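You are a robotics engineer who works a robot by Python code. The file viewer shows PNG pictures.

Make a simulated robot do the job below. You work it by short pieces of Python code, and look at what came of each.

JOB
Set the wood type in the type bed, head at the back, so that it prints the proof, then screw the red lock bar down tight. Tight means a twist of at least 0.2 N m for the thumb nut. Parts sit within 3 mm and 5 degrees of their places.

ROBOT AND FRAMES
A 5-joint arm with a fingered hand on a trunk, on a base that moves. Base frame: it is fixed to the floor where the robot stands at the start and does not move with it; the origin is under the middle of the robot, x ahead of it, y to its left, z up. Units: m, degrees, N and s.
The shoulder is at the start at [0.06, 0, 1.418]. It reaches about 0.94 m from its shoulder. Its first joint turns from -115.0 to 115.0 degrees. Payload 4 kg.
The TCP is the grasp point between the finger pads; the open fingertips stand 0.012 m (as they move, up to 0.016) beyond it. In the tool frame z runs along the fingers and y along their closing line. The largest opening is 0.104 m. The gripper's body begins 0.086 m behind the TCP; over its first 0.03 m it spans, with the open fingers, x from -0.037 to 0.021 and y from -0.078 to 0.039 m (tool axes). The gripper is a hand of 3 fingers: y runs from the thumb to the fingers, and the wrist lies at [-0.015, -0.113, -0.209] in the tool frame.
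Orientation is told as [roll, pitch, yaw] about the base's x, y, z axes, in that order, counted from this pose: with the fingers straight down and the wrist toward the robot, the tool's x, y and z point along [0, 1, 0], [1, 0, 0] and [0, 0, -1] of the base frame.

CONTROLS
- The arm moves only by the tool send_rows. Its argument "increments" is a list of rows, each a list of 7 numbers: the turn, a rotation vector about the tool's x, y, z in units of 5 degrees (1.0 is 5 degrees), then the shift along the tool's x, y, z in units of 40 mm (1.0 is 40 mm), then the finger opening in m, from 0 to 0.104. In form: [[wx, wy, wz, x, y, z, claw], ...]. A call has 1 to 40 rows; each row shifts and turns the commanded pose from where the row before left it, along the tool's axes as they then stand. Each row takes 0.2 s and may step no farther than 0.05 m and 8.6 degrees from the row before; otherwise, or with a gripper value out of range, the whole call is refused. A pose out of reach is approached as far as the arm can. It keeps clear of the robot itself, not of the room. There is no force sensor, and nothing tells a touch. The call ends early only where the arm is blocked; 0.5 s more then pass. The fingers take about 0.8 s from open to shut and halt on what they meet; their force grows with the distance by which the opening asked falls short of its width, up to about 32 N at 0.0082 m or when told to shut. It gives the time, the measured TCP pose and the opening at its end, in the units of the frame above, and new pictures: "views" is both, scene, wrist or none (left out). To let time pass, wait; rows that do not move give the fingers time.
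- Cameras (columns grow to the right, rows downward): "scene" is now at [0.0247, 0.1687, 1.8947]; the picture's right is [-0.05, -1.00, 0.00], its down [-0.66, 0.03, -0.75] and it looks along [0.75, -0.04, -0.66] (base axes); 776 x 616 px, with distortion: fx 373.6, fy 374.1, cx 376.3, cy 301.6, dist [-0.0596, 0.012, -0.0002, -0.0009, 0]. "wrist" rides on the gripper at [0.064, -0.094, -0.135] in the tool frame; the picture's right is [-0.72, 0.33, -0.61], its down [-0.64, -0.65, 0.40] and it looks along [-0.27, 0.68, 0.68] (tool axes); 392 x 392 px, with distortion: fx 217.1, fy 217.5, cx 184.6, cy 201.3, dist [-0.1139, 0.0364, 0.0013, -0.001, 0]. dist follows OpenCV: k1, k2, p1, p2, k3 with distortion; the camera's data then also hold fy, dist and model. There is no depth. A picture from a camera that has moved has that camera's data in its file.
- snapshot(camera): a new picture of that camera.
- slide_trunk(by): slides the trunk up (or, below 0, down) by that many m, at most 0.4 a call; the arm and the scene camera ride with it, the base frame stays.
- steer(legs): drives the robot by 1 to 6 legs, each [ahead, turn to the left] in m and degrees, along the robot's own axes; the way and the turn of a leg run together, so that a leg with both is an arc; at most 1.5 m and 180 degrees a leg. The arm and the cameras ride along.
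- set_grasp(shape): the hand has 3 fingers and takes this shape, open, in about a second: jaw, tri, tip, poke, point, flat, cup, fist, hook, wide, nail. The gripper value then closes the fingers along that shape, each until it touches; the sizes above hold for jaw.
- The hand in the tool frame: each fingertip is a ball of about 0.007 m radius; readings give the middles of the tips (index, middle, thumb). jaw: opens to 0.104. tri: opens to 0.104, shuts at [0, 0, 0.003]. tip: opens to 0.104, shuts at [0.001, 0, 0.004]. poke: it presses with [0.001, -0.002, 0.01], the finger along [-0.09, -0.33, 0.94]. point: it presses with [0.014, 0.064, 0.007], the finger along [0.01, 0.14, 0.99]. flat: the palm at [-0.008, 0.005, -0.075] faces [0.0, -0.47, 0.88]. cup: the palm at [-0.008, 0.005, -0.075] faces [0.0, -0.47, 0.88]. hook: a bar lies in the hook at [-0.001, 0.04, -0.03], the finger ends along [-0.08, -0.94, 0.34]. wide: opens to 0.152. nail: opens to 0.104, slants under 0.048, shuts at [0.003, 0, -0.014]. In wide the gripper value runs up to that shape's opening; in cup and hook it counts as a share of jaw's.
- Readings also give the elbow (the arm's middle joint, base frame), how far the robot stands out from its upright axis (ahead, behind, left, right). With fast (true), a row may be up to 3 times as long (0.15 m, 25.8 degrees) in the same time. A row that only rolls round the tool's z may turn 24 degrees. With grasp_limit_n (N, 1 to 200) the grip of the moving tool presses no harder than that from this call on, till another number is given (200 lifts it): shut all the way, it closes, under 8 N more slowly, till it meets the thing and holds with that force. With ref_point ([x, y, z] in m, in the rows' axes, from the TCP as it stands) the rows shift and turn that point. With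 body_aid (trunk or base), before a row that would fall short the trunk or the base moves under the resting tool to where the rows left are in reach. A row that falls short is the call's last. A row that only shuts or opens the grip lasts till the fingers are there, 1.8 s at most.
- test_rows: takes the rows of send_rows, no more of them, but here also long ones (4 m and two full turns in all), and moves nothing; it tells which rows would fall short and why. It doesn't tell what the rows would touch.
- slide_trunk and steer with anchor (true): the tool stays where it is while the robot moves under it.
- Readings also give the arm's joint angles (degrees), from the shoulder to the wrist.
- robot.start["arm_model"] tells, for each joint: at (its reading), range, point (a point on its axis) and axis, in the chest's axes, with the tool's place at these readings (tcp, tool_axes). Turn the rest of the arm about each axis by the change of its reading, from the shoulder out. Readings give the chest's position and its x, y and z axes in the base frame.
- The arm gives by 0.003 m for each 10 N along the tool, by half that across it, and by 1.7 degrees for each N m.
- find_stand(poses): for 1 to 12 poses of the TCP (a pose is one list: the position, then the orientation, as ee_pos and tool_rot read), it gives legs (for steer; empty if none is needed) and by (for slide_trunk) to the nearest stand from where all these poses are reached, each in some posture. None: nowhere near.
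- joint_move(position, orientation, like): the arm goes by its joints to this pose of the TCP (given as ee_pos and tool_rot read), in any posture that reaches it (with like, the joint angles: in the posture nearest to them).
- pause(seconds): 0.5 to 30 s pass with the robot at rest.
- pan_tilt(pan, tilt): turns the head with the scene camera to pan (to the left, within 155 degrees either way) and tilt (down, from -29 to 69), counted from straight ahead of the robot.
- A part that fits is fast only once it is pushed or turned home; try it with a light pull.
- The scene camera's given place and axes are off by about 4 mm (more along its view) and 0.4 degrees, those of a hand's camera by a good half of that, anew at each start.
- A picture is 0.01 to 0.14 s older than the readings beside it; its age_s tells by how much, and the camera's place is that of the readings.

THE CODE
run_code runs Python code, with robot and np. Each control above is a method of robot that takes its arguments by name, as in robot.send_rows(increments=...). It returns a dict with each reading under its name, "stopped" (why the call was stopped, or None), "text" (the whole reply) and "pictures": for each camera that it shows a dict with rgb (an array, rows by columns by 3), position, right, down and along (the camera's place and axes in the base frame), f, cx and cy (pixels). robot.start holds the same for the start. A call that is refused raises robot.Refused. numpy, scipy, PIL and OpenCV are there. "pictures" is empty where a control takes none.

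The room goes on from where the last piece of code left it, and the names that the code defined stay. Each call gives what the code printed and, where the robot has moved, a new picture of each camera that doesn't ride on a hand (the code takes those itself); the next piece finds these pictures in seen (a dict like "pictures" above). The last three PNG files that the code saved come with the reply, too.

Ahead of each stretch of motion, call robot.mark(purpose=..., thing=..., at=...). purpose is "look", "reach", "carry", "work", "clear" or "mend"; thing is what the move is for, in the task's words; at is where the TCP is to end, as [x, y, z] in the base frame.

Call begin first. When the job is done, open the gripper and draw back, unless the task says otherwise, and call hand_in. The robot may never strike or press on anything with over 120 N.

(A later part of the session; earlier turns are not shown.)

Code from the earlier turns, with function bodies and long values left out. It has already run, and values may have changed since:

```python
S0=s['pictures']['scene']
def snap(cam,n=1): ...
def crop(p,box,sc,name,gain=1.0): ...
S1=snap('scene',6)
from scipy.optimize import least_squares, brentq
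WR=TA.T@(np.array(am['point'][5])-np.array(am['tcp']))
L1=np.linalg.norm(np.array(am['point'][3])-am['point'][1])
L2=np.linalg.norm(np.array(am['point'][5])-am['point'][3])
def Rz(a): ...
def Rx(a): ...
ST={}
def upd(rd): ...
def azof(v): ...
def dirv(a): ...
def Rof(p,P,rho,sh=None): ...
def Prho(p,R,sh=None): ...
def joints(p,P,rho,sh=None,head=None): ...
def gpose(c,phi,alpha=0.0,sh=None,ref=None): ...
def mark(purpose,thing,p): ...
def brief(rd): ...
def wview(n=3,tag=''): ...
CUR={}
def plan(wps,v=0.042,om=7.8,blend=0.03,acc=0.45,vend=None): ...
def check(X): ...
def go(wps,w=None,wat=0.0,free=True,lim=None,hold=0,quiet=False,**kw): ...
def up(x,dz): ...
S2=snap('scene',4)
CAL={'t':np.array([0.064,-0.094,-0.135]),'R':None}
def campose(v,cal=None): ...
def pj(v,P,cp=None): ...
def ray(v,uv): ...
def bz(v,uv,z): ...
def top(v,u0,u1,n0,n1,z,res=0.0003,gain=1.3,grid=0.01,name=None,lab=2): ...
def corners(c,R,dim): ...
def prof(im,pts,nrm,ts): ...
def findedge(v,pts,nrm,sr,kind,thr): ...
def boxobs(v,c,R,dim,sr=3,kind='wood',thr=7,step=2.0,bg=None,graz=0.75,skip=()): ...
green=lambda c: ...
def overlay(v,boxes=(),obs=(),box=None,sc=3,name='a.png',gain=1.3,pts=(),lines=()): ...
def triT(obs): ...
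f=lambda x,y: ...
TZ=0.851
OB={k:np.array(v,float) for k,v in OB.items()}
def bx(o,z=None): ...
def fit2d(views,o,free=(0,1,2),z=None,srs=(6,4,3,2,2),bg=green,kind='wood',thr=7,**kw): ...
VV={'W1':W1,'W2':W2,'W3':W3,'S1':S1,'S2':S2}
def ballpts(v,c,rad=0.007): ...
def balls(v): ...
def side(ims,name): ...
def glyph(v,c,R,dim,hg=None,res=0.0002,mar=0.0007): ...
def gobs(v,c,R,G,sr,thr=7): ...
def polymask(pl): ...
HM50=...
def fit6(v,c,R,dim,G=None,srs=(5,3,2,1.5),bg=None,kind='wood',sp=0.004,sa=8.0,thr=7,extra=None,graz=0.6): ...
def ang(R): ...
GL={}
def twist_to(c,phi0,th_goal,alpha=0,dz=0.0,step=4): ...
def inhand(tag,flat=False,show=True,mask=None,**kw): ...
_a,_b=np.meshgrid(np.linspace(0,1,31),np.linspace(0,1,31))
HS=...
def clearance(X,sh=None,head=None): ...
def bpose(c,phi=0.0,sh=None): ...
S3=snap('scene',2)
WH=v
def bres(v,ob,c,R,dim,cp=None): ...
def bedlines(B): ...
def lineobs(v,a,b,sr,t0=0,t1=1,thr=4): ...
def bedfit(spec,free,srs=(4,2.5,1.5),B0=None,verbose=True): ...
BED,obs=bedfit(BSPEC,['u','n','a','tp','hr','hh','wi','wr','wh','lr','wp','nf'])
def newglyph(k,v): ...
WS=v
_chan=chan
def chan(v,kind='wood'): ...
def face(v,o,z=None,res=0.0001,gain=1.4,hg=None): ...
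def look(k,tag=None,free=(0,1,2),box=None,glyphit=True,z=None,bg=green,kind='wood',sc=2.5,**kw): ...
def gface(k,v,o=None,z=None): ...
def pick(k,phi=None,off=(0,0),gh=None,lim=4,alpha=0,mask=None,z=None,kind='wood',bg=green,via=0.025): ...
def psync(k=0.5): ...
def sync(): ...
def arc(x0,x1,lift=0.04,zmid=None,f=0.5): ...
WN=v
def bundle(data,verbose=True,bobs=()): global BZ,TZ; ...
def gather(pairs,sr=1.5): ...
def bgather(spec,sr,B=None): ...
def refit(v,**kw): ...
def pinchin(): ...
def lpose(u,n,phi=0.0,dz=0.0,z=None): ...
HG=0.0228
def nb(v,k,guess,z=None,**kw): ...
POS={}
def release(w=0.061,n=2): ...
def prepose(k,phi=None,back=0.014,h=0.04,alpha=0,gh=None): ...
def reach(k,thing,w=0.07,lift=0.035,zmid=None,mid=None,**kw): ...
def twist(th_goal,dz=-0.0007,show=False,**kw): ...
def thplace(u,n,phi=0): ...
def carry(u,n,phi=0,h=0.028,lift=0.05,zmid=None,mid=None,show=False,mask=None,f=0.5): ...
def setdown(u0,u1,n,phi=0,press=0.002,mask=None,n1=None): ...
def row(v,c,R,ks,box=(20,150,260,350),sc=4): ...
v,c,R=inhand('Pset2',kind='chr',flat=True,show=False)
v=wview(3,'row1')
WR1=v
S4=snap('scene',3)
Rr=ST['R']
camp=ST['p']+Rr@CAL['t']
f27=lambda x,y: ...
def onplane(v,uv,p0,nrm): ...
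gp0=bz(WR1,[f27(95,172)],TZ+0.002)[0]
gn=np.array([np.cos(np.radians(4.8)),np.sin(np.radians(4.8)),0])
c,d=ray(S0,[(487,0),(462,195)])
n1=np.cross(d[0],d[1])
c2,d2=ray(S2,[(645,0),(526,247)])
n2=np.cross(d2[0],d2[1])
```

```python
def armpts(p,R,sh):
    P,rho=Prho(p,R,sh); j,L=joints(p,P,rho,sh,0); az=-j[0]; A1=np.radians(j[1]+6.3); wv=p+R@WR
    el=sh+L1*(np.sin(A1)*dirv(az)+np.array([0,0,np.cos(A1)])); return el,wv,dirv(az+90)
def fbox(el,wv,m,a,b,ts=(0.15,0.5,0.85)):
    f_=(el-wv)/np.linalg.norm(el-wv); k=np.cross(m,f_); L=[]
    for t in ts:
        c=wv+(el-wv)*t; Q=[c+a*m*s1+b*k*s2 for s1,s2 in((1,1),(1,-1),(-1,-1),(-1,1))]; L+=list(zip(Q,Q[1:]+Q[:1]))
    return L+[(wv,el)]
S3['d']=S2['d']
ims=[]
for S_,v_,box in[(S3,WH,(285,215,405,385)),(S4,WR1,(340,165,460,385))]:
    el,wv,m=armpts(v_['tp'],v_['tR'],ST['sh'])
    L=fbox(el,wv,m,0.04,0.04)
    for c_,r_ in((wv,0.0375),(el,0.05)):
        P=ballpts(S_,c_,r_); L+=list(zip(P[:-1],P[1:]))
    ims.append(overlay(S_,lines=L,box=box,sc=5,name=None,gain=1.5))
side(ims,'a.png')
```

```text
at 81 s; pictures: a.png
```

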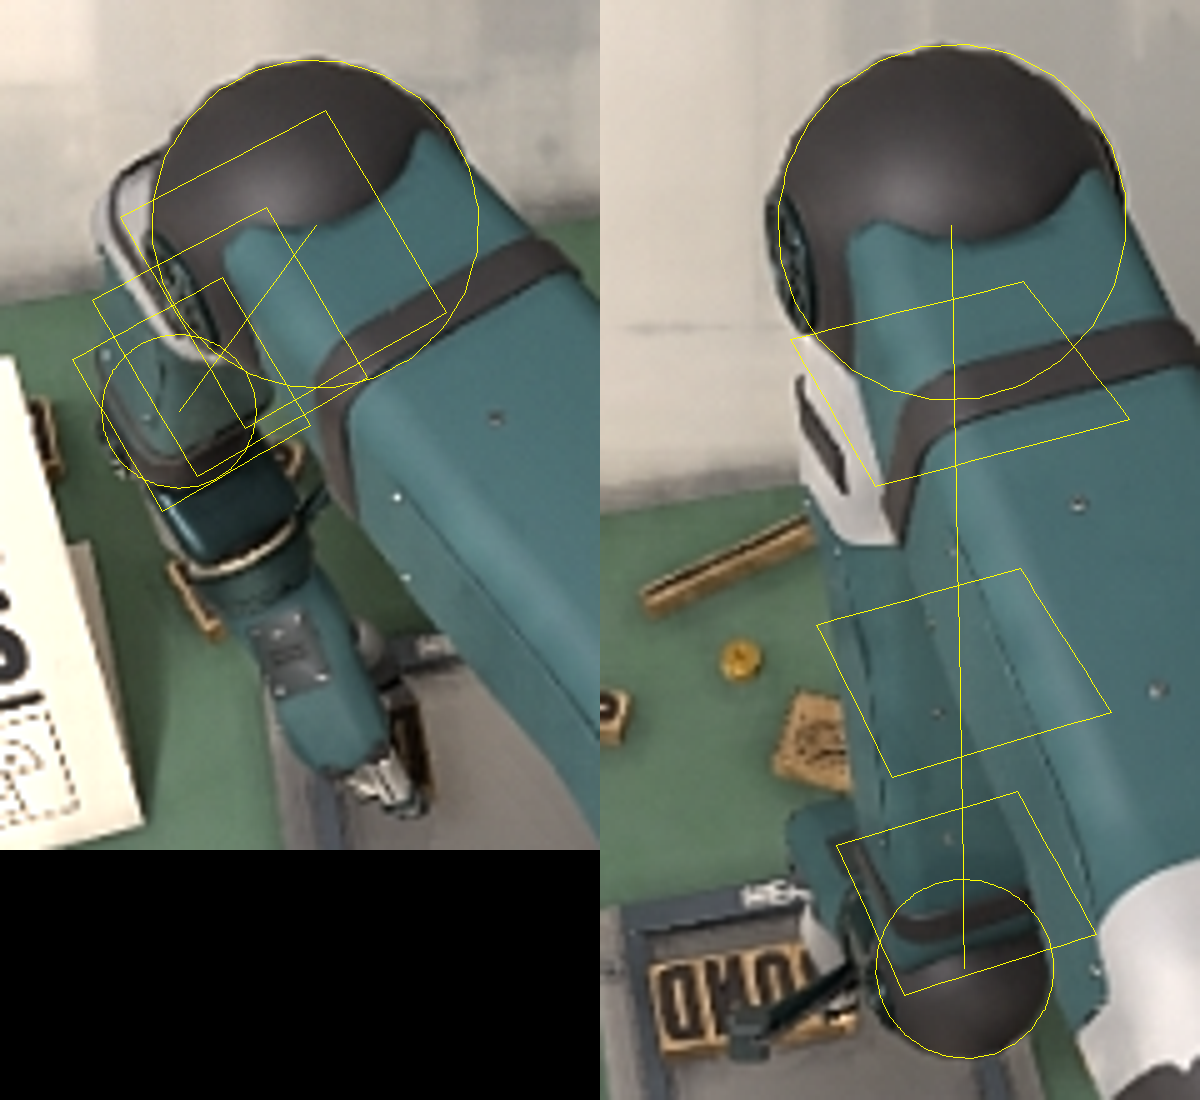

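```python
def cardpts(x):
    R=Rz(x[3])@Rx(x[4]); return np.array([x[:3]+R@np.array([a*x[5]/2,b*x[6],0]) for a,b in((-1,1),(1,1),(1,0),(-1,0))])
vO=VV['preO1']
def cardobs(v,Q,es,sr): return [(v,i,lineobs(v,Q[i],Q[(i+1)%4],sr,0.04,0.96,thr=10)) for i in es]
x=np.array([0.971,0.407,0.854,5,60,0.298,0.298])
for sr in(4,2,1.5):
    Q=cardpts(x); ob=cardobs(S1,Q,range(4),min(sr,2))+cardobs(S2,Q,range(4),min(sr,2))+cardobs(vO,Q,[1,2,3],sr); ob=[o for o in ob if len(o[2])]
    def fr(y):
        Q=cardpts(y); return np.concatenate([((pj(v,Q[i]+o[:,:1]*(Q[(i+1)%4]-Q[i]))-o[:,3:5])*o[:,5:7]).sum(1) for v,i,o in ob])
    so=least_squares(fr,x,loss='soft_l1',f_scale=0.4,x_scale=[.001,.001,.001,.3,.3,.001,.001]); x=so.x
CARD=cardpts(x); print(x,CARD,np.median(np.abs(so.fun)))
CARDP=(CARD[0]*((1-_a)*(1-_b))[...,None]+CARD[1]*(_a*(1-_b))[...,None]+CARD[2]*(_a*_b)[...,None]+CARD[3]*((1-_a)*_b)[...,None]).reshape(-1,3)
gus=np.array([[uu,0.597+0.083*(uu-1.048)-0.27*h,TZ+h] for uu in np.linspace(0.86,1.05,20) for h in np.linspace(0,0.21,22)])
CARDP=np.r_[CARDP,gus,CARD[0]+np.linspace(0,1,100)[:,None]*(CARD[1]-CARD[0]),CARD[1]+np.linspace(0,1,100)[:,None]*(CARD[2]-CARD[1])]
HS[-2]=((-0.015,-0.113,-0.209),0.04); HS[-1]=((0.066,-0.099,-0.140),0.018)
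def clearance(X,sh=None,head=None,detail=False):
    sh=ST['sh'] if sh is None else sh; out={'table':9,'wall':9,'card':9,'rwall':9}; det=np.full(len(HS)+1,9.)
    for x in np.atleast_2d(X):
        R=Rof(x[:3],x[3],x[4],sh); S=[(x[:3]+R@np.array(p),r_) for p,r_ in HS]
        j,L=joints(x[:3],x[3],x[4],sh,0); wv=x[:3]+R@WR; az=-j[0]; A1=np.radians(j[1]+6.3)
        el=sh+L1*(np.sin(A1)*dirv(az)+np.array([0,0,np.cos(A1)])); f_=(el-wv)/L2; m=dirv(az+90); k=np.cross(m,f_)
        d=CARDP-wv; t=d@f_; q=np.c_[np.abs(d@m)-0.023-0.02*np.clip(t,0,.3),np.abs(d@k)-0.026-0.02*np.clip(t,0,.3),np.maximum(0.03-t,t-L2)]
        det[-1]=min(det[-1],np.linalg.norm(np.maximum(q,0),axis=1).min()-0.012)
        for i,(p,r_) in enumerate(S):
            if i>1: out['table']=min(out['table'],p[2]-r_-TZ-0.023)
            out['wall']=min(out['wall'],0.82-p[1]-r_); out['rwall']=min(out['rwall'],1.94-p[0]-r_); det[i]=min(det[i],np.linalg.norm(CARDP-p,axis=1).min()-r_)
    out['card']=det.min(); out={k:round(float(v),3) for k,v in out.items()}
    if detail: out['body,wrist,cam,fore']=np.r_[det[5:9].min(),det[9:]].round(3).tolist()
    return out
o=OB['cat']; print(o)
for sh_ in [(1.40,0.25,1.419),(1.40,0.25,1.475),(1.47,0.25,1.419),(1.47,0.25,1.475),(1.33,0.25,1.475)]:
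  for al,sk,off in [(0,0,0),(9,0,0),(9,-8,0.012),(9,0,0.015),(9,8,0.015),(12,0,0.015)]:
    sh_=np.array(sh_); c=np.array([o[0],o[1],TZ+0.0145])+Rz(o[2])@np.array([off,0,0])
    g,th=gpose(c,o[2]+sk,al,sh_); j,L=joints(g[:3],g[3],g[4],sh_,0); print(sh_,al,sk,off,'th %.0f L %.3f'%(th,L),clearance(g,sh_,detail=True)['body,wrist,cam,fore'])
```

```text
[ 0.9716  0.4097  0.8565  5.0773 59.7422  0.2998  0.2994] [[0.809  0.5468 1.1151]
 [1.1076 0.5733 1.1151]
 [1.121  0.423  0.8565]
 [0.8223 0.3965 0.8565]] 0.08736042622271353
[ 0.9845  0.6844 55.6245  0.062   0.0513  0.0202]
[1.4   0.25  1.419] 0 0 0 th -9 L 0.595 [0.042, 0.009, -0.011, -0.012]
[1.4   0.25  1.419] 9 0 0 th -7 L 0.616 [0.065, 0.027, 0.005, 0.001]
[1.4   0.25  1.419] 9 -8 0.012 th -4 L 0.619 [0.078, 0.039, 0.022, 0.011]
[1.4   0.25  1.419] 9 0 0.015 th -8 L 0.618 [0.074, 0.036, 0.014, 0.008]
[1.4   0.25  1.419] 9 8 0.015 th -13 L 0.615 [0.067, 0.029, 0.005, 0.001]
[1.4   0.25  1.419] 12 0 0.015 th -7 L 0.627 [0.082, 0.045, 0.022, 0.017]
[1.4   0.25  1.475] 0 0 0 th -9 L 0.629 [0.042, 0.009, -0.011, -0.012]
[1.4   0.25  1.475] 9 0 0 th -7 L 0.647 [0.065, 0.027, 0.005, -0.0]
[1.4   0.25  1.475] 9 -8 0.012 th -4 L 0.650 [0.078, 0.039, 0.022, 0.01]
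[1.4   0.25  1.475] 9 0 0.015 th -8 L 0.650 [0.074, 0.036, 0.014, 0.007]
[1.4   0.25  1.475] 9 8 0.015 th -13 L 0.646 [0.067, 0.029, 0.005, 0.0]
[1.4   0.25  1.475] 12 0 0.015 th -7 L 0.657 [0.082, 0.045, 0.022, 0.015]
[1.47  0.25  1.419] 0 0 0 th -6 L 0.638 [0.049, 0.017, -0.009, -0.012]
[1.47  0.25  1.419] 9 0 0 th -5 L 0.660 [0.07, 0.034, 0.011, -0.0]
[1.47  0.25  1.419] 9 -8 0.012 th -1 L 0.662 [0.082, 0.045, 0.028, 0.008]
[1.47  0.25  1.419] 9 0 0.015 th -6 L 0.662 [0.08, 0.043, 0.021, 0.006]
[1.47  0.25  1.419] 9 8 0.015 th -10 L 0.659 [0.074, 0.037, 0.011, 0.001]
[1.47  0.25  1.419] 12 0 0.015 th -5 L 0.671 [0.087, 0.051, 0.028, 0.012]
[1.47  0.25  1.475] 0 0 0 th -6 L 0.669 [0.049, 0.017, -0.009, -0.012]
[1.47  0.25  1.475] 9 0 0 th -5 L 0.690 [0.07, 0.034, 0.011, -0.006]
[1.47  0.25  1.475] 9 -8 0.012 th -1 L 0.691 [0.082, 0.045, 0.028, 0.001]
[1.47  0.25  1.475] 9 0 0.015 th -6 L 0.691 [0.08, 0.043, 0.021, -0.0]
[1.47  0.25  1.475] 9 8 0.015 th -10 L 0.689 [0.074, 0.037, 0.011, -0.004]
[1.47  0.25  1.475] 12 0 0.015 th -5 L 0.699 [0.087, 0.051, 0.028, 9.0]
[1.33  0.25  1.475] 0 0 0 th -13 L 0.592 [0.033, 0.0, -0.011, -0.012]
[1.33  0.25  1.475] 9 0 0 th -10 L 0.609 [0.058, 0.019, -0.001, -0.003]
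[1.33  0.25  1.475] 9 -8 0.012 th -7 L 0.614 [0.072, 0.032, 0.017, 0.01]
[1.33  0.25  1.475] 9 0 0.015 th -11 L 0.612 [0.067, 0.027, 0.008, 0.005]
[1.33  0.25  1.475] 9 8 0.015 th -17 L 0.608 [0.058, 0.019, -0.003, -0.005]
[1.33  0.25  1.475] 12 0 0.015 th -10 L 0.619 [0.076, 0.037, 0.015, 0.015]
at 81 s; pictures: none, as the robot has not moved
```

```python
res=[]
for su in(1.2,1.25,1.3,1.35,1.4):
  for sz in(1.30,1.36,1.419):
    for al in(0,9):
      for sk in(0,-10):
        for off in(-0.012,0,0.012):
            sh_=np.array([su,0.25,sz]); c=np.array([o[0],o[1],TZ+0.0145])+Rz(o[2])@np.array([off,0,0])
            try: g,th=gpose(c,o[2]+180+sk,al,sh_)
            except Exception: continue
            j,L=joints(g[:3],g[3],g[4],sh_,0)
            if L>0.685 or abs(g[4])>171: continue
            cl=clearance(g,sh_); res.append((min(cl['card'],cl['wall']),su,sz,al,sk,off,round(th),round(L,3),cl['card'],cl['wall']))
for x in sorted(res)[::-1][:8]: print(x)
print('nudge')
for su,sn in[(1.40,0.25),(1.40,0.2),(1.3,0.22)]:
  sh_=np.array([su,sn,1.419])
  for P_,rho in[(37,0),(30,0),(25,0),(30,-60),(30,60)]:
    p=np.array([o[0],o[1],TZ+0.016])+Rz(o[2])@np.array([-0.045,0,0]); g=np.r_[p,P_,rho]
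    print(sh_,P_,rho,'L %.3f'%joints(p,P_,rho,sh_,0)[1],clearance(g,sh_,detail=True)['body,wrist,cam,fore'])
```

```text
(0.021, 1.3, 1.36, 9, -10, -0.012, -4, np.float64(0.664), 0.039, 0.021)
(0.021, 1.3, 1.3, 9, -10, -0.012, -4, np.float64(0.643), 0.039, 0.021)
(0.015, 1.25, 1.419, 9, -10, -0.012, -7, np.float64(0.666), 0.04, 0.015)
(0.015, 1.25, 1.36, 9, -10, -0.012, -7, np.float64(0.64), 0.04, 0.015)
(0.015, 1.25, 1.3, 9, -10, -0.012, -7, np.float64(0.617), 0.04, 0.015)
(0.014, 1.35, 1.3, 9, 0, -0.012, -9, np.float64(0.675), 0.041, 0.014)
(0.009, 1.3, 1.36, 9, -10, 0, -5, np.float64(0.668), 0.048, 0.009)
(0.009, 1.3, 1.3, 9, -10, 0, -5, np.float64(0.647), 0.048, 0.009)
nudge
[1.4   0.25  1.419] 37 0 L 0.703 [0.073, 0.084, 0.048, 9.0]
[1.4   0.25  1.419] 30 0 L 0.676 [0.064, 0.062, 0.032, 0.024]
[1.4   0.25  1.419] 25 0 L 0.658 [0.058, 0.047, 0.021, 0.018]
[1.4   0.25  1.419] 30 -60 L 0.672 [0.034, 0.032, 0.008, 0.004]
[1.4   0.25  1.419] 30 60 L 0.650 [0.059, 0.053, 0.099, 0.022]
[1.4   0.2   1.419] 37 0 L 0.734 [0.073, 0.085, 0.051, 9.0]
[1.4   0.2   1.419] 30 0 L 0.707 [0.064, 0.062, 0.035, 9.0]
[1.4   0.2   1.419] 25 0 L 0.689 [0.058, 0.046, 0.023, 0.004]
[1.4   0.2   1.419] 30 -60 L 0.703 [0.038, 0.033, 0.006, 9.0]
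[1.4   0.2   1.419] 30 60 L 0.681 [0.058, 0.051, 0.101, 0.009]
[1.3   0.22  1.419] 37 0 L 0.662 [0.073, 0.085, 0.056, 0.043]
[1.3   0.22  1.419] 30 0 L 0.635 [0.064, 0.061, 0.039, 0.033]
[1.3   0.22  1.419] 25 0 L 0.617 [0.057, 0.043, 0.027, 0.021]
[1.3   0.22  1.419] 30 -60 L 0.631 [0.043, 0.035, 0.005, 0.013]
[1.3   0.22  1.419] 30 60 L 0.610 [0.055, 0.046, 0.106, 0.023]
at 81 s; pictures: none, as the robot has not moved
```

```python
def rebase(rd):
    upd(rd); psync(1.0)
mark('reach','cat picture block',[0.994,0.698,0.87])
r=robot.steer(legs=[[0.195,0]]); rebase(r); brief(r); print(ST['base'])
o=OB['cat']
for al,sk,off in [(9,-10,0.016),(9,-8,0.016),(9,-12,0.016),(9,-5,0.016),(10,-10,0.016)]:
    c=np.array([o[0],o[1],TZ+0.0135])+Rz(o[2])@np.array([off,0,0]); g,th=gpose(c,o[2]+sk,al); print(al,sk,off,'th %.0f'%th,clearance(g,detail=True),clearance(up(g,0.045),detail=True)['card'])
c=np.array([o[0],o[1],TZ+0.0135])+Rz(o[2])@np.array([0.016,0,0]); g,th=gpose(c,o[2]-10,9)
pre=gpose(c+[0.006,0.0,0.05],o[2]-10,9)[0]
x0=CUR['X']; wps=[np.r_[1.16,0.70,0.945,pre[3],(x0[4]+pre[4])/2],pre]
X,_=plan(wps,blend=0.1,v=0.035); J,bad=check(X)
for x in X: print(x.round(3),clearance(x,detail=True))
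print(bad.any())
```

```text
t 82.9 stopped None p [1.332  0.6319 0.9358] w 0.062 q [-9.8, 71.9, 0.0, 128.0, 0.0, -57.9, 9.7] sh [1.4021 0.269  1.4172] head -2.1 []
[1.398  0.2087]
9 -10 0.016 th -2 {'table': 0.003, 'wall': 0.069, 'card': 0.017, 'rwall': 0.846, 'body,wrist,cam,fore': [0.082, 0.044, 0.029, 0.017]} 0.035
9 -8 0.016 th -3 {'table': 0.003, 'wall': 0.071, 'card': 0.017, 'rwall': 0.847, 'body,wrist,cam,fore': [0.081, 0.043, 0.026, 0.017]} 0.034
9 -12 0.016 th -1 {'table': 0.003, 'wall': 0.067, 'card': 0.018, 'rwall': 0.845, 'body,wrist,cam,fore': [0.083, 0.045, 0.031, 0.018]} 0.036
9 -5 0.016 th -5 {'table': 0.003, 'wall': 0.074, 'card': 0.016, 'rwall': 0.849, 'body,wrist,cam,fore': [0.08, 0.042, 0.023, 0.016]} 0.032
10 -10 0.016 th -2 {'table': 0.002, 'wall': 0.068, 'card': 0.02, 'rwall': 0.849, 'body,wrist,cam,fore': [0.085, 0.047, 0.031, 0.02]} 0.036
[ 1.326  0.634  0.936 -0.626  9.366] {'table': 0.079, 'wall': 0.124, 'card': 0.149, 'rwall': 0.536, 'body,wrist,cam,fore': [0.208, 0.222, 0.149, 0.223]}
[1.307 0.642 0.937 0.474 8.584] {'table': 0.079, 'wall': 0.116, 'card': 0.134, 'rwall': 0.551, 'body,wrist,cam,fore': [0.192, 0.206, 0.134, 0.208]}
[1.277 0.654 0.939 2.171 7.379] {'table': 0.079, 'wall': 0.104, 'card': 0.11, 'rwall': 0.576, 'body,wrist,cam,fore': [0.167, 0.18, 0.11, 0.185]}
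[1.247 0.666 0.94  3.922 6.135] {'table': 0.079, 'wall': 0.091, 'card': 0.085, 'rwall': 0.603, 'body,wrist,cam,fore': [0.141, 0.154, 0.085, 0.163]}
[1.216 0.677 0.941 5.546 4.871] {'table': 0.079, 'wall': 0.081, 'card': 0.061, 'rwall': 0.632, 'body,wrist,cam,fore': [0.117, 0.128, 0.061, 0.144]}
[1.185 0.686 0.941 6.892 3.566] {'table': 0.078, 'wall': 0.072, 'card': 0.038, 'rwall': 0.662, 'body,wrist,cam,fore': [0.095, 0.104, 0.038, 0.126]}
[1.153 0.693 0.94  7.923 2.225] {'table': 0.076, 'wall': 0.067, 'card': 0.019, 'rwall': 0.693, 'body,wrist,cam,fore': [0.077, 0.083, 0.019, 0.106]}
[1.121 0.698 0.937 8.605 0.854] {'table': 0.072, 'wall': 0.064, 'card': 0.016, 'rwall': 0.724, 'body,wrist,cam,fore': [0.064, 0.064, 0.016, 0.086]}
[ 1.088  0.7    0.933  8.914 -0.539] {'table': 0.068, 'wall': 0.064, 'card': 0.021, 'rwall': 0.755, 'body,wrist,cam,fore': [0.057, 0.05, 0.021, 0.066]}
[ 1.056  0.7    0.928  8.934 -1.941] {'table': 0.063, 'wall': 0.066, 'card': 0.025, 'rwall': 0.785, 'body,wrist,cam,fore': [0.058, 0.042, 0.025, 0.052]}
[ 1.025  0.7    0.923  8.934 -3.3  ] {'table': 0.058, 'wall': 0.068, 'card': 0.028, 'rwall': 0.815, 'body,wrist,cam,fore': [0.063, 0.043, 0.028, 0.046]}
[ 1.005  0.7    0.92   8.934 -4.182] {'table': 0.054, 'wall': 0.069, 'card': 0.031, 'rwall': 0.834, 'body,wrist,cam,fore': [0.066, 0.044, 0.031, 0.044]}
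[ 0.998  0.699  0.919  8.934 -4.478] {'table': 0.053, 'wall': 0.069, 'card': 0.032, 'rwall': 0.841, 'body,wrist,cam,fore': [0.067, 0.045, 0.032, 0.043]}
False
at 83 s; pictures: scene
```

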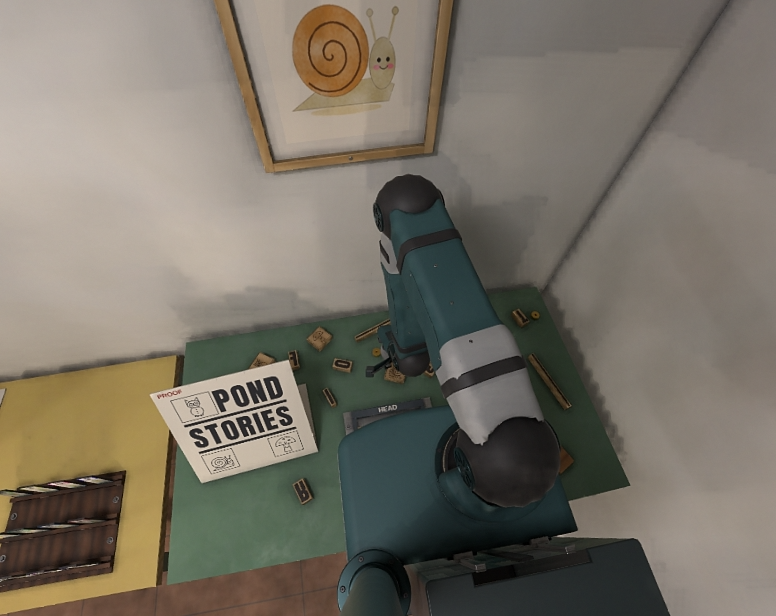

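```python
pre=gpose(c+[0.018,0.0,0.055],o[2]-8,9)[0]
wps=[np.r_[1.15,0.735,0.945,pre[3],(x0[4]+pre[4])/2],pre]
X,_=plan(wps,blend=0.08,v=0.035); print(clearance(X,detail=True))
go(wps,blend=0.08,v=0.035,w=0.068)
v,o2=look('cat',free=(0,1,2,3))
S5=snap('scene',2);crop(S5,(200,280,400,440),5,'b.png',1.3)
```

```text
{'table': 0.058, 'wall': 0.039, 'card': 0.027, 'rwall': 0.536, 'body,wrist,cam,fore': [0.063, 0.044, 0.027, 0.047]}
t 86.0 rows 13 err mm [-1.3  0.5  0.8] deg [-0.  0. -0.] w 0.068  
cat was [ 0.9845  0.6844 55.6245] now [ 0.9826  0.6854 54.6748  0.0604  0.0513  0.0202] n 101 rms 0.25
at 86 s; pictures: scene, a.png, b.png
```

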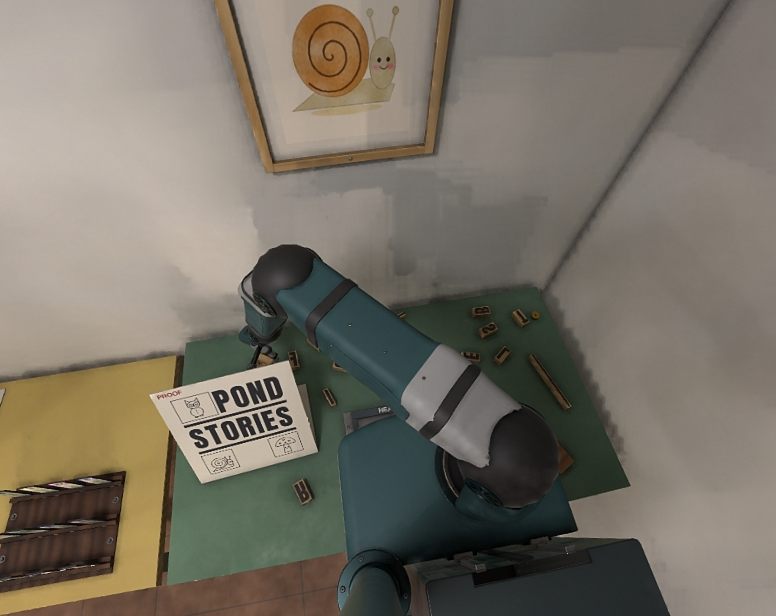

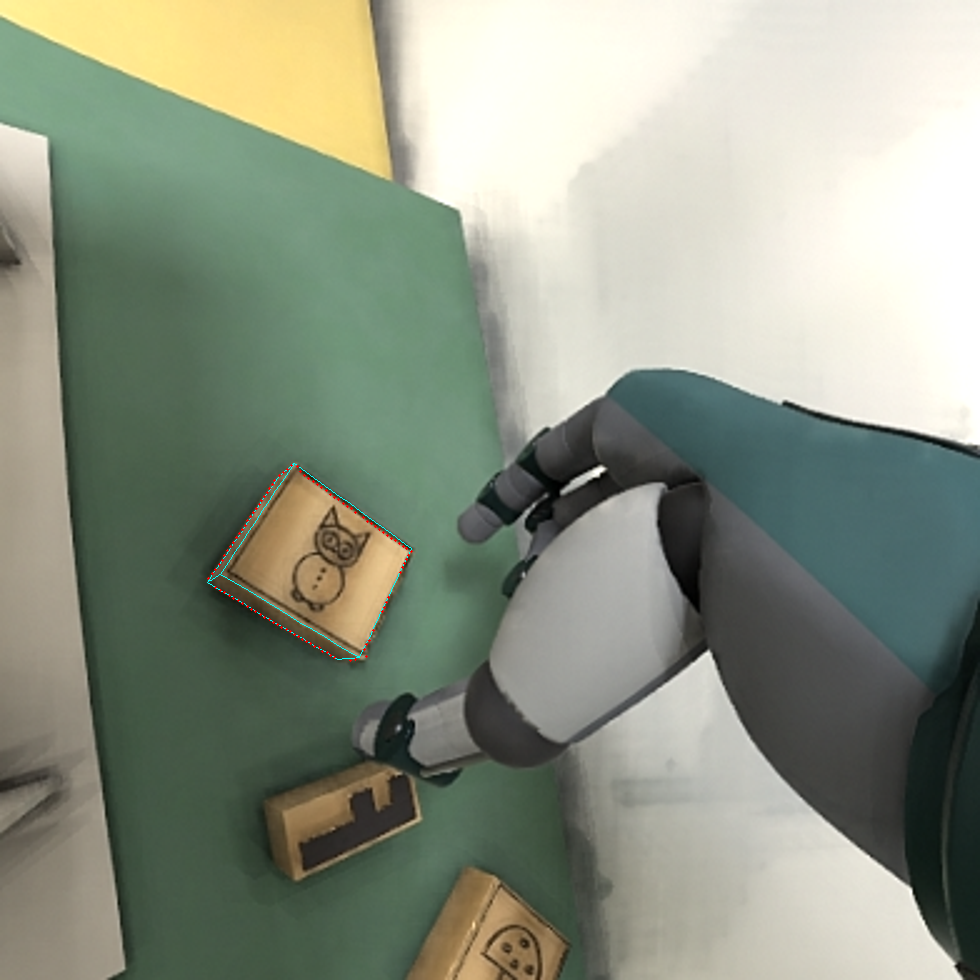

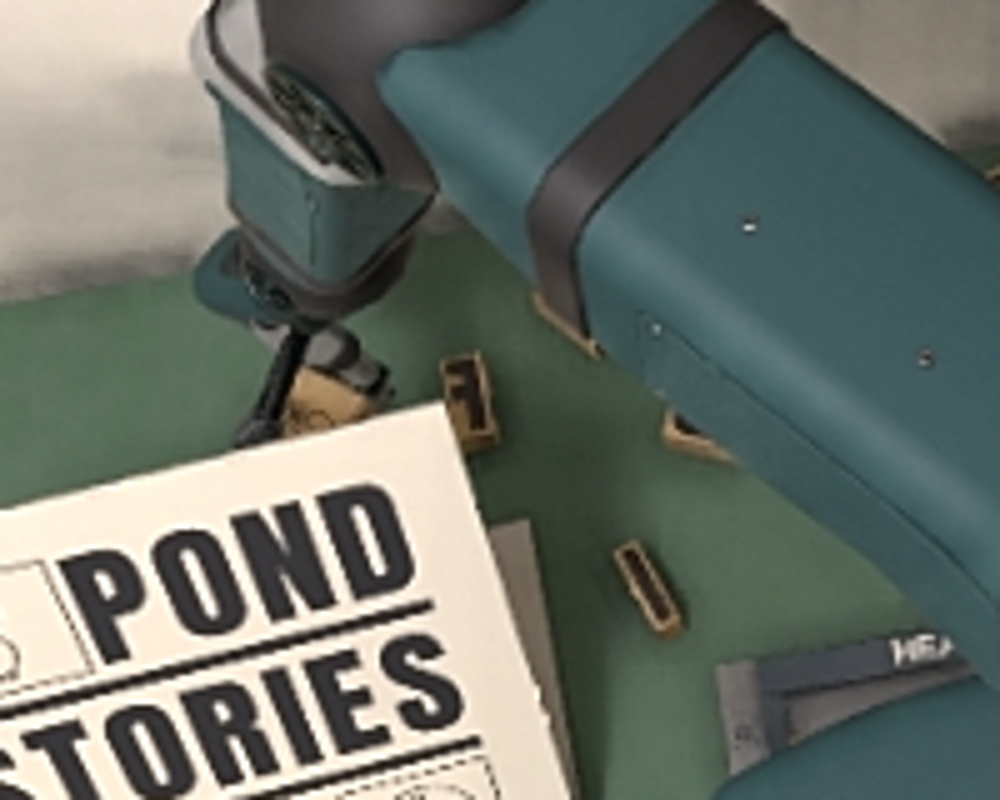

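```python
VV['precat']=v
def chan(v,kind='wood'):
    if kind=='chr':
        if 'ch_chr' not in v: v['ch_chr']=(v['rgbf'][...,0]-v['rgbf'][...,2])*1.4
        return v['ch_chr']
    if kind=='rg':
        if 'ch_rg' not in v:
            f=v['rgbf']; v['ch_rg']=(f[...,0]-f[...,1])/(f[...,0]+f[...,1]+10)*300
        return v['ch_rg']
    return _chan(v,kind)
for kind in('wood','rg'):
    o3,obs,e=fit2d([v],o2,free=(0,1,2,3,4,5),kind=kind,graz=0); print(kind,o3,e)
overlay(v,[bx(o3)],obs,box=(75,175,175,275),sc=10,gain=1.4)
```

```text
wood [ 0.983   0.6858 54.6686  0.0616  0.0508  0.0172] 0.08844511986515932
rg [ 0.9833  0.6851 54.663   0.062   0.0505  0.0215] 0.13818719693177398
at 86 s; pictures: a.png
```

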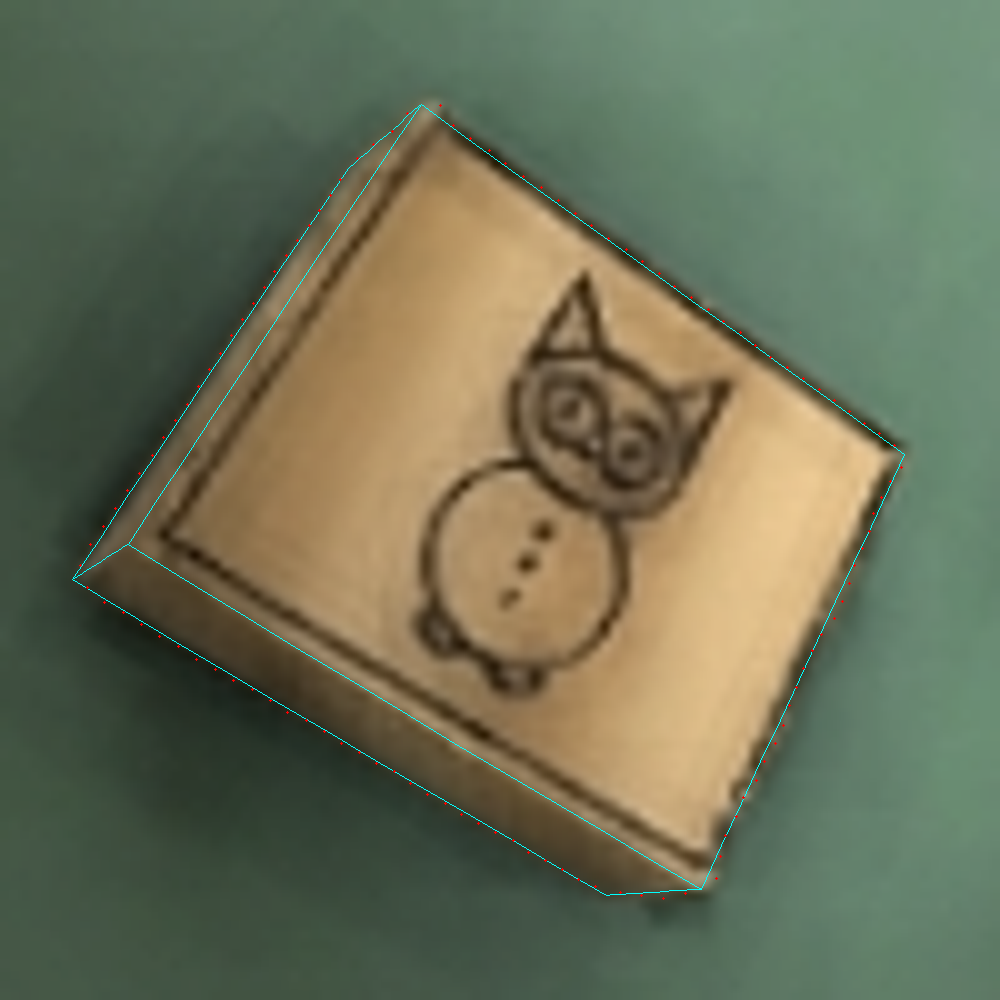

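```python
OB['cat']=np.array([0.9833,0.6852,54.67,0.062,0.0508,0.0208])
def gframe(k,v,inset=0.0024,z=None):
    c,R,dim=bx(OB[k],z); a,b=dim[0]/2-inset,dim[1]/2-inset; G=[]
    for t in np.linspace(-0.9,0.9,30): G+=[[t*a,b,HG,0,1,0],[t*a,-b,HG,0,-1,0],[a,t*b,HG,1,0,0],[-a,t*b,HG,-1,0,0]]
    G=np.array(G); ob=gobs(v,c,R,G,1.5,thr=4); cc,d=ray(v,ob[:,3:5]); cl=R.T@(cc-c); dl=d@R; G=G[ob[:,7].astype(int)].copy(); G[:,:3]=cl+dl*((HG-cl[2])/dl[:,2])[:,None]
    out=[]
    for nx,ny in((0,1),(0,-1),(1,0),(-1,0)):
        m=(G[:,3]==nx)&(G[:,4]==ny); ax=0 if nx else 1; val=np.median(G[m,ax]); out.append(round(val*1e3,1)); G[m,ax]=val
    print('frame',out); GL[k]=G
gframe('cat',v)
HM50d=HM50
v,c,R=pick('cat',phi=54.67-8,off=(0.015,0),gh=0.0138,lim=7,alpha=9,via=0.03,kind='rg')
print(ST['rd']['fingertips'])
S6=snap('scene',2);crop(S6,(140,280,400,490),4,'b.png',1.3); print(np.abs(S6['rgbf'][400:470,170:310]-S5['rgbf'][400:470,170:310]).mean())
```

```text
frame [np.float64(23.4), np.float64(-22.9), np.float64(29.0), np.float64(-28.3)]
theta -2.3
t 87.4 rows 5 err mm [1.4 0.6 0.9] deg [ 0.1  0.  -0. ] w 0.068  
grip t 88.9 w 0.0489 tips [-0.0003, 0.0305, 0.004] [0.0003, -0.0327, 0.0027] dp [1.4 0.5 1.1]
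cat at [0.9828 0.6853 0.8527] yaw,tilts [53.9 -0.1 -0.1] rms 0.20 n [200, 99] sd [0.1 0.1 0.2 0.2 0.2 0.1] pinch in block [16.5 -1.1 14.5]
[[-0.0003, 0.0305, 0.004], [-0.0094, -0.0039, -0.0517], [0.0003, -0.0327, 0.0027]]
0.7464455782312925
at 89 s; pictures: scene, a.png, b.png
```

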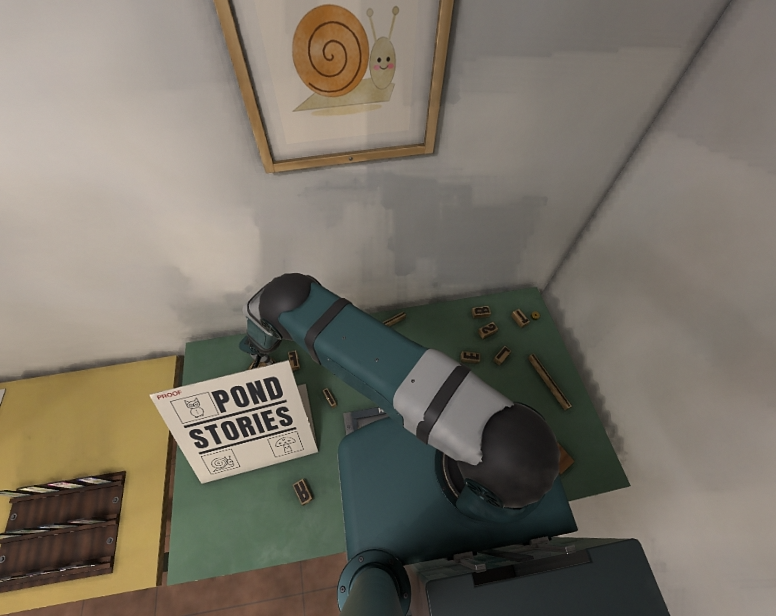

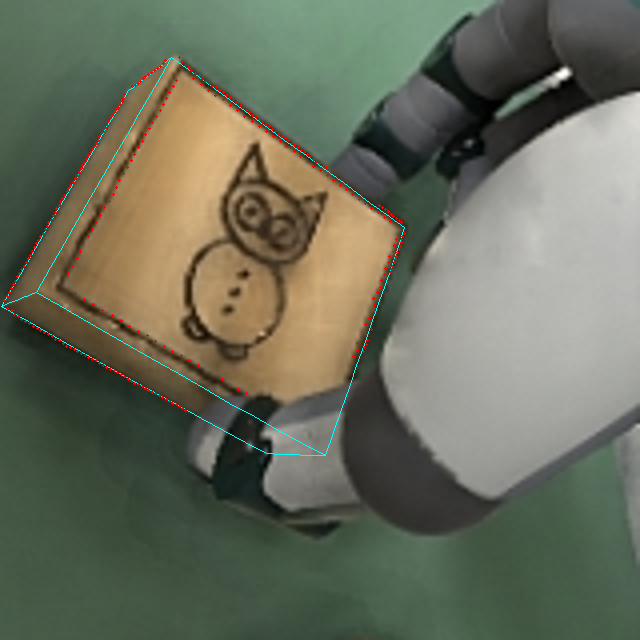

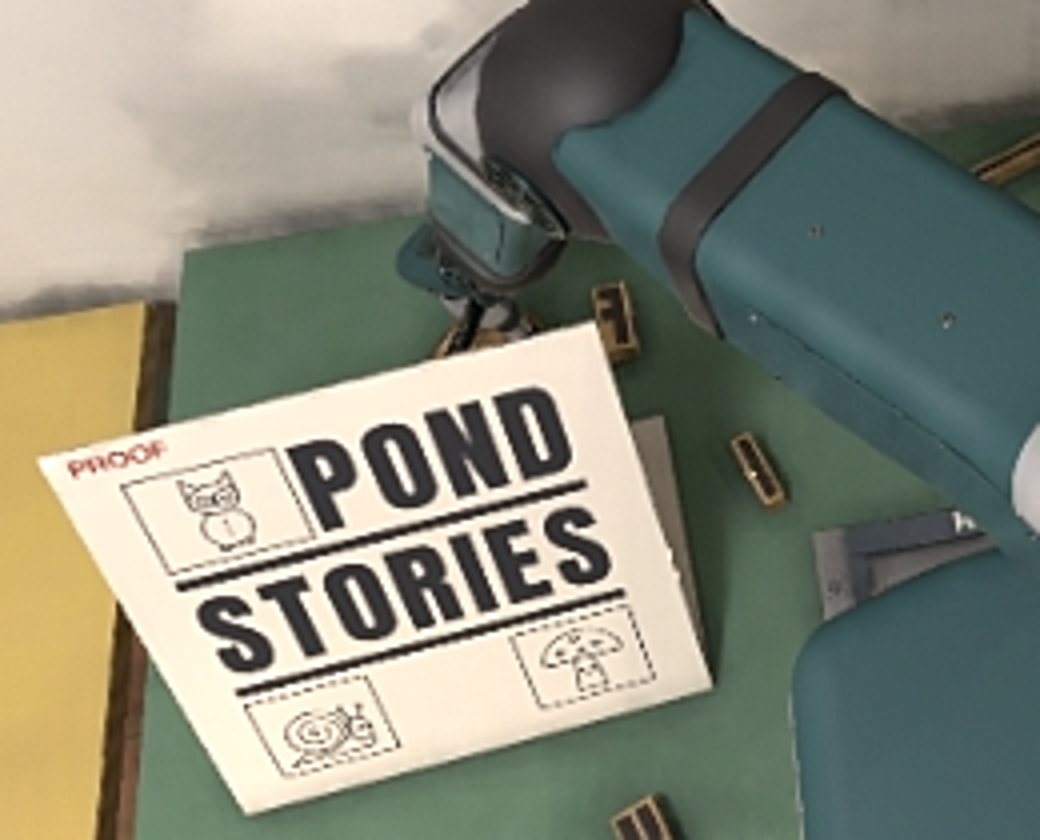

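```python
x0=CUR['X']; mark('carry','cat picture block',[1.39,0.433,0.878])
end=np.r_[1.395,0.625,0.93,x0[3],x0[4]]
wps=[x0+[0.008,0.004,0.055,0,0],np.r_[1.15,0.735,0.945,x0[3],x0[4]],end]
X,_=plan(wps,blend=[0.025,0.08],v=[0.022,0.035,0.04]); print(clearance(X,detail=True),check(X)[1].any())
go(wps,blend=[0.025,0.08],v=[0.022,0.035,0.04])
v,c,R=inhand('catout',kind='rg',bg=green)
print(ST['R'].T@(c-ST['p']),azof(ST['R'][:,1]))
```

```text
{'table': 0.012, 'wall': 0.04, 'card': 0.022, 'rwall': 0.494, 'body,wrist,cam,fore': [0.071, 0.043, 0.03, 0.022]} False
t 92.6 rows 16 err mm [ 1.2 -4.  -0.4] deg [ 0.1  0.  -0.2] w 0.0486  
cat at [1.3816 0.6164 0.91  ] yaw,tilts [11.  -1.6 -5.4] rms 0.21 n [129, 100] sd [0.1 0.1 0.2 0.3 0.2 0.1] pinch in block [16.2 -1.2 15.1]
[ 0.0156 -0.0008  0.0193] 2.9336420099589864
at 93 s; pictures: scene, a.png
```

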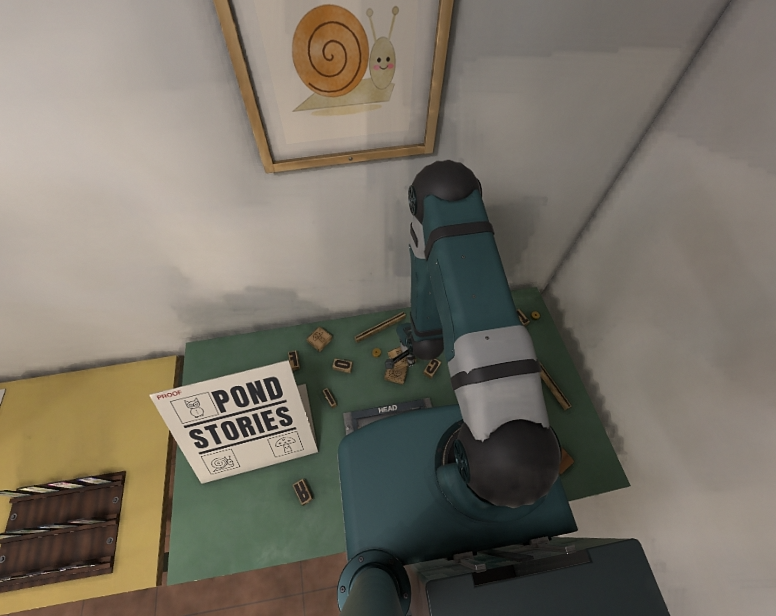

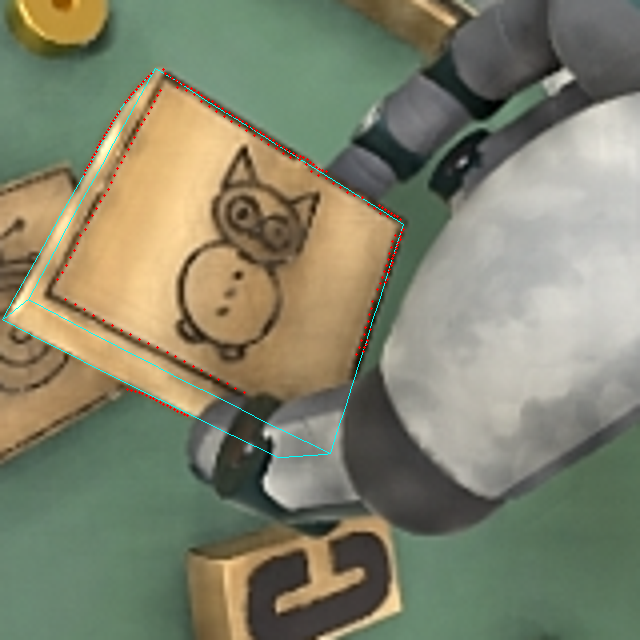

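```python
r=robot.steer(legs=[[-0.195,0]]); rebase(r); brief(r)
hov=lpose(1.366,0.368,0,dz=0.022); print(hov)
go([hov],v=0.03)
v,c,R=inhand('cathover',kind='chr',show=False)
def localize(v,keys=('Lib','Lot','PL','Hib','Hot','Rib','Rot','PR'),verbose=True,srs=(3,1.5),spec=None):
    v['d']=np.zeros(6); Ls=bedlines(BED)
    for sr in srs:
        obs=[(k,lineobs(v,*Ls[k],sr,*rg)) for k,*rg in (spec or [(k,) for k in keys])]; obs=[o for o in obs if len(o[1])>3]
        def fr(x):
            v['d']=np.r_[x[:3]/1e3,np.radians(x[3:])]
            e=np.concatenate([((pj(v,Ls[k][0]+ob[:,:1]*(Ls[k][1]-Ls[k][0]))-ob[:,3:5])*ob[:,5:7]).sum(1) for k,ob in obs])/1.0
            return np.r_[np.sign(e)*np.sqrt(np.log1p(e*e)),x/np.array([.8,.8,.6,.08,.08,.08])]
        so=least_squares(fr,np.r_[v['d'][:3]*1e3,np.degrees(v['d'][3:])]); fr(so.x)
    if verbose: print('view shift mm',so.x[:3].round(1),'deg',so.x[3:].round(2),[(k,len(ob),round(float(np.median(((pj(v,Ls[k][0]+ob[:,:1]*(Ls[k][1]-Ls[k][0]))-ob[:,3:5])*ob[:,5:7]).sum(1))),2)) for k,ob in obs])
    return obs
row(v,c,R,['N','O1','P'],box=(0,0,392,392),sc=2.7)
```

```text
t 94.2 stopped None p [1.3884 0.4341 0.9284] w 0.0486 q [-1.1, 68.8, 0.0, 126.5, 0.0, -43.6, -4.8] sh [1.395  0.0835 1.4182] head -1.6 []
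[1.383  0.3692 0.9011 7.8923 7.1736]
t 95.6 rows 5 err mm [ 0.2 -0.3  0.3] deg [ 0.1  0.1 -0.3] w 0.0486  
cat at [1.3672 0.3686 0.8811] yaw,tilts [-0.   0.3 -1.8] rms 0.14 n [216, 102] sd [0.  0.1 0.2 0.2 0.2 0.1] pinch in block [15.6 -2.  16.9]
  N [1.2729 0.4327 0.8615] [0.1 0.5 0.6] rms 0.36 [92, 169]
  O1 [1.3004 0.4329 0.861 ] [ 0.2 -0.   0.1] rms 0.28 [56, 187]
  P [1.3278 0.4332 0.8608] [0.2 0.5 0.1] rms 0.27 [97, 114]
at 96 s; pictures: scene, a.png
```

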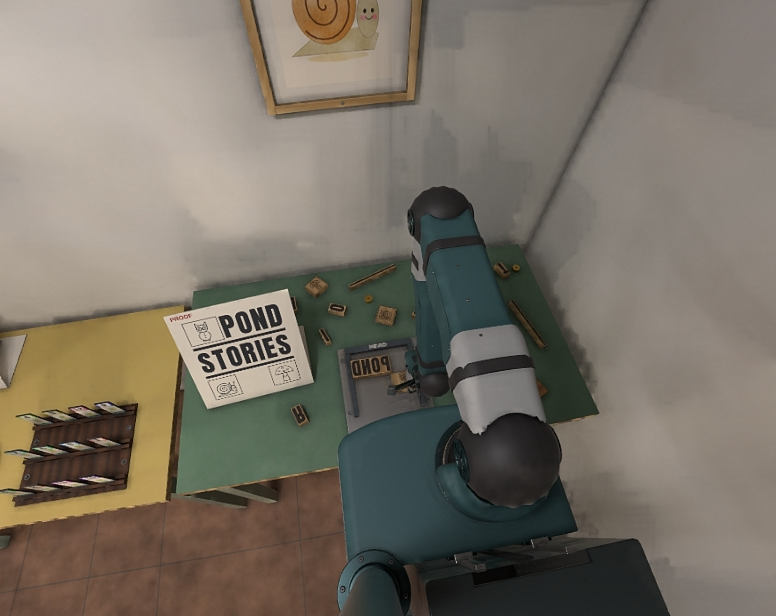

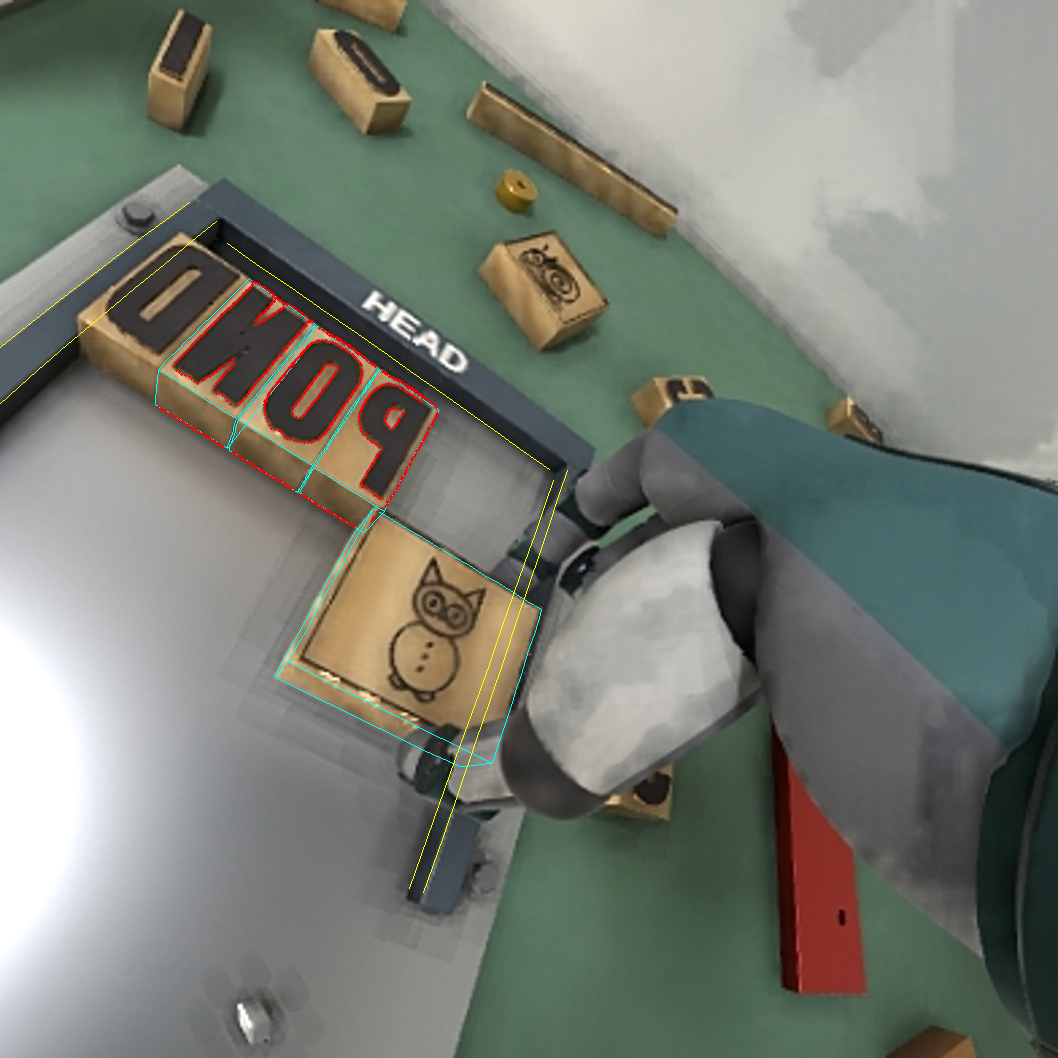

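```python
WC=v; VV['WC']=v
go([lpose(1.3705,0.372,0,dz=0.006),lpose(1.3715,0.374,0,dz=-0.001)],v=[0.012,0.006],blend=0.003,free=False)
v,c,R=inhand('catdown',kind='chr',show=False)
localize(v,spec=[('Lot',0.3,1),('PL',),('Hib',0.6,1),('Hot',0,0.95),('Rib',0,0.35),('Rib',0.8,1),('PR',0.6,1)])
c,R=refit(v,kind='chr')
row(v,c,R,['N','O1','P'],box=(20,80,260,350),sc=4)
```

```text
t 96.9 rows 5 err mm [ 0.4 -1.4  1.7] deg [-0.2  0.2 -0.4] w 0.0482  
cat at [1.3725 0.3731 0.8611] yaw,tilts [-2.5 -0.4 -3. ] rms 0.15 n [219, 99] sd [0.  0.1 0.2 0.2 0.2 0.1] pinch in block [16.  -2.  16.7]
view shift mm [-0.7  1.  -0.2] deg [0.05 0.01 0.01] [('Lot', 11, 0.01), ('PL', 16, 0.02), ('Hib', 30, 0.11), ('Hot', 60, -0.06), ('Rib', 21, 0.05), ('PR', 35, -0.05)]
refit [1.3717 0.3743 0.861 ] [-2.5 -0.3 -3. ] pinch [16.8 -3.1 16.8]
  N [1.2729 0.4333 0.8616] [-0.1  0.5  0.7] rms 0.44 [104, 171]
  O1 [1.3006 0.4334 0.8612] [0.  0.2 0.2] rms 0.36 [68, 186]
  P [1.3278 0.4338 0.8607] [-0.1  0.1  0.1] rms 0.34 [111, 114]
at 97 s; pictures: scene, a.png
```

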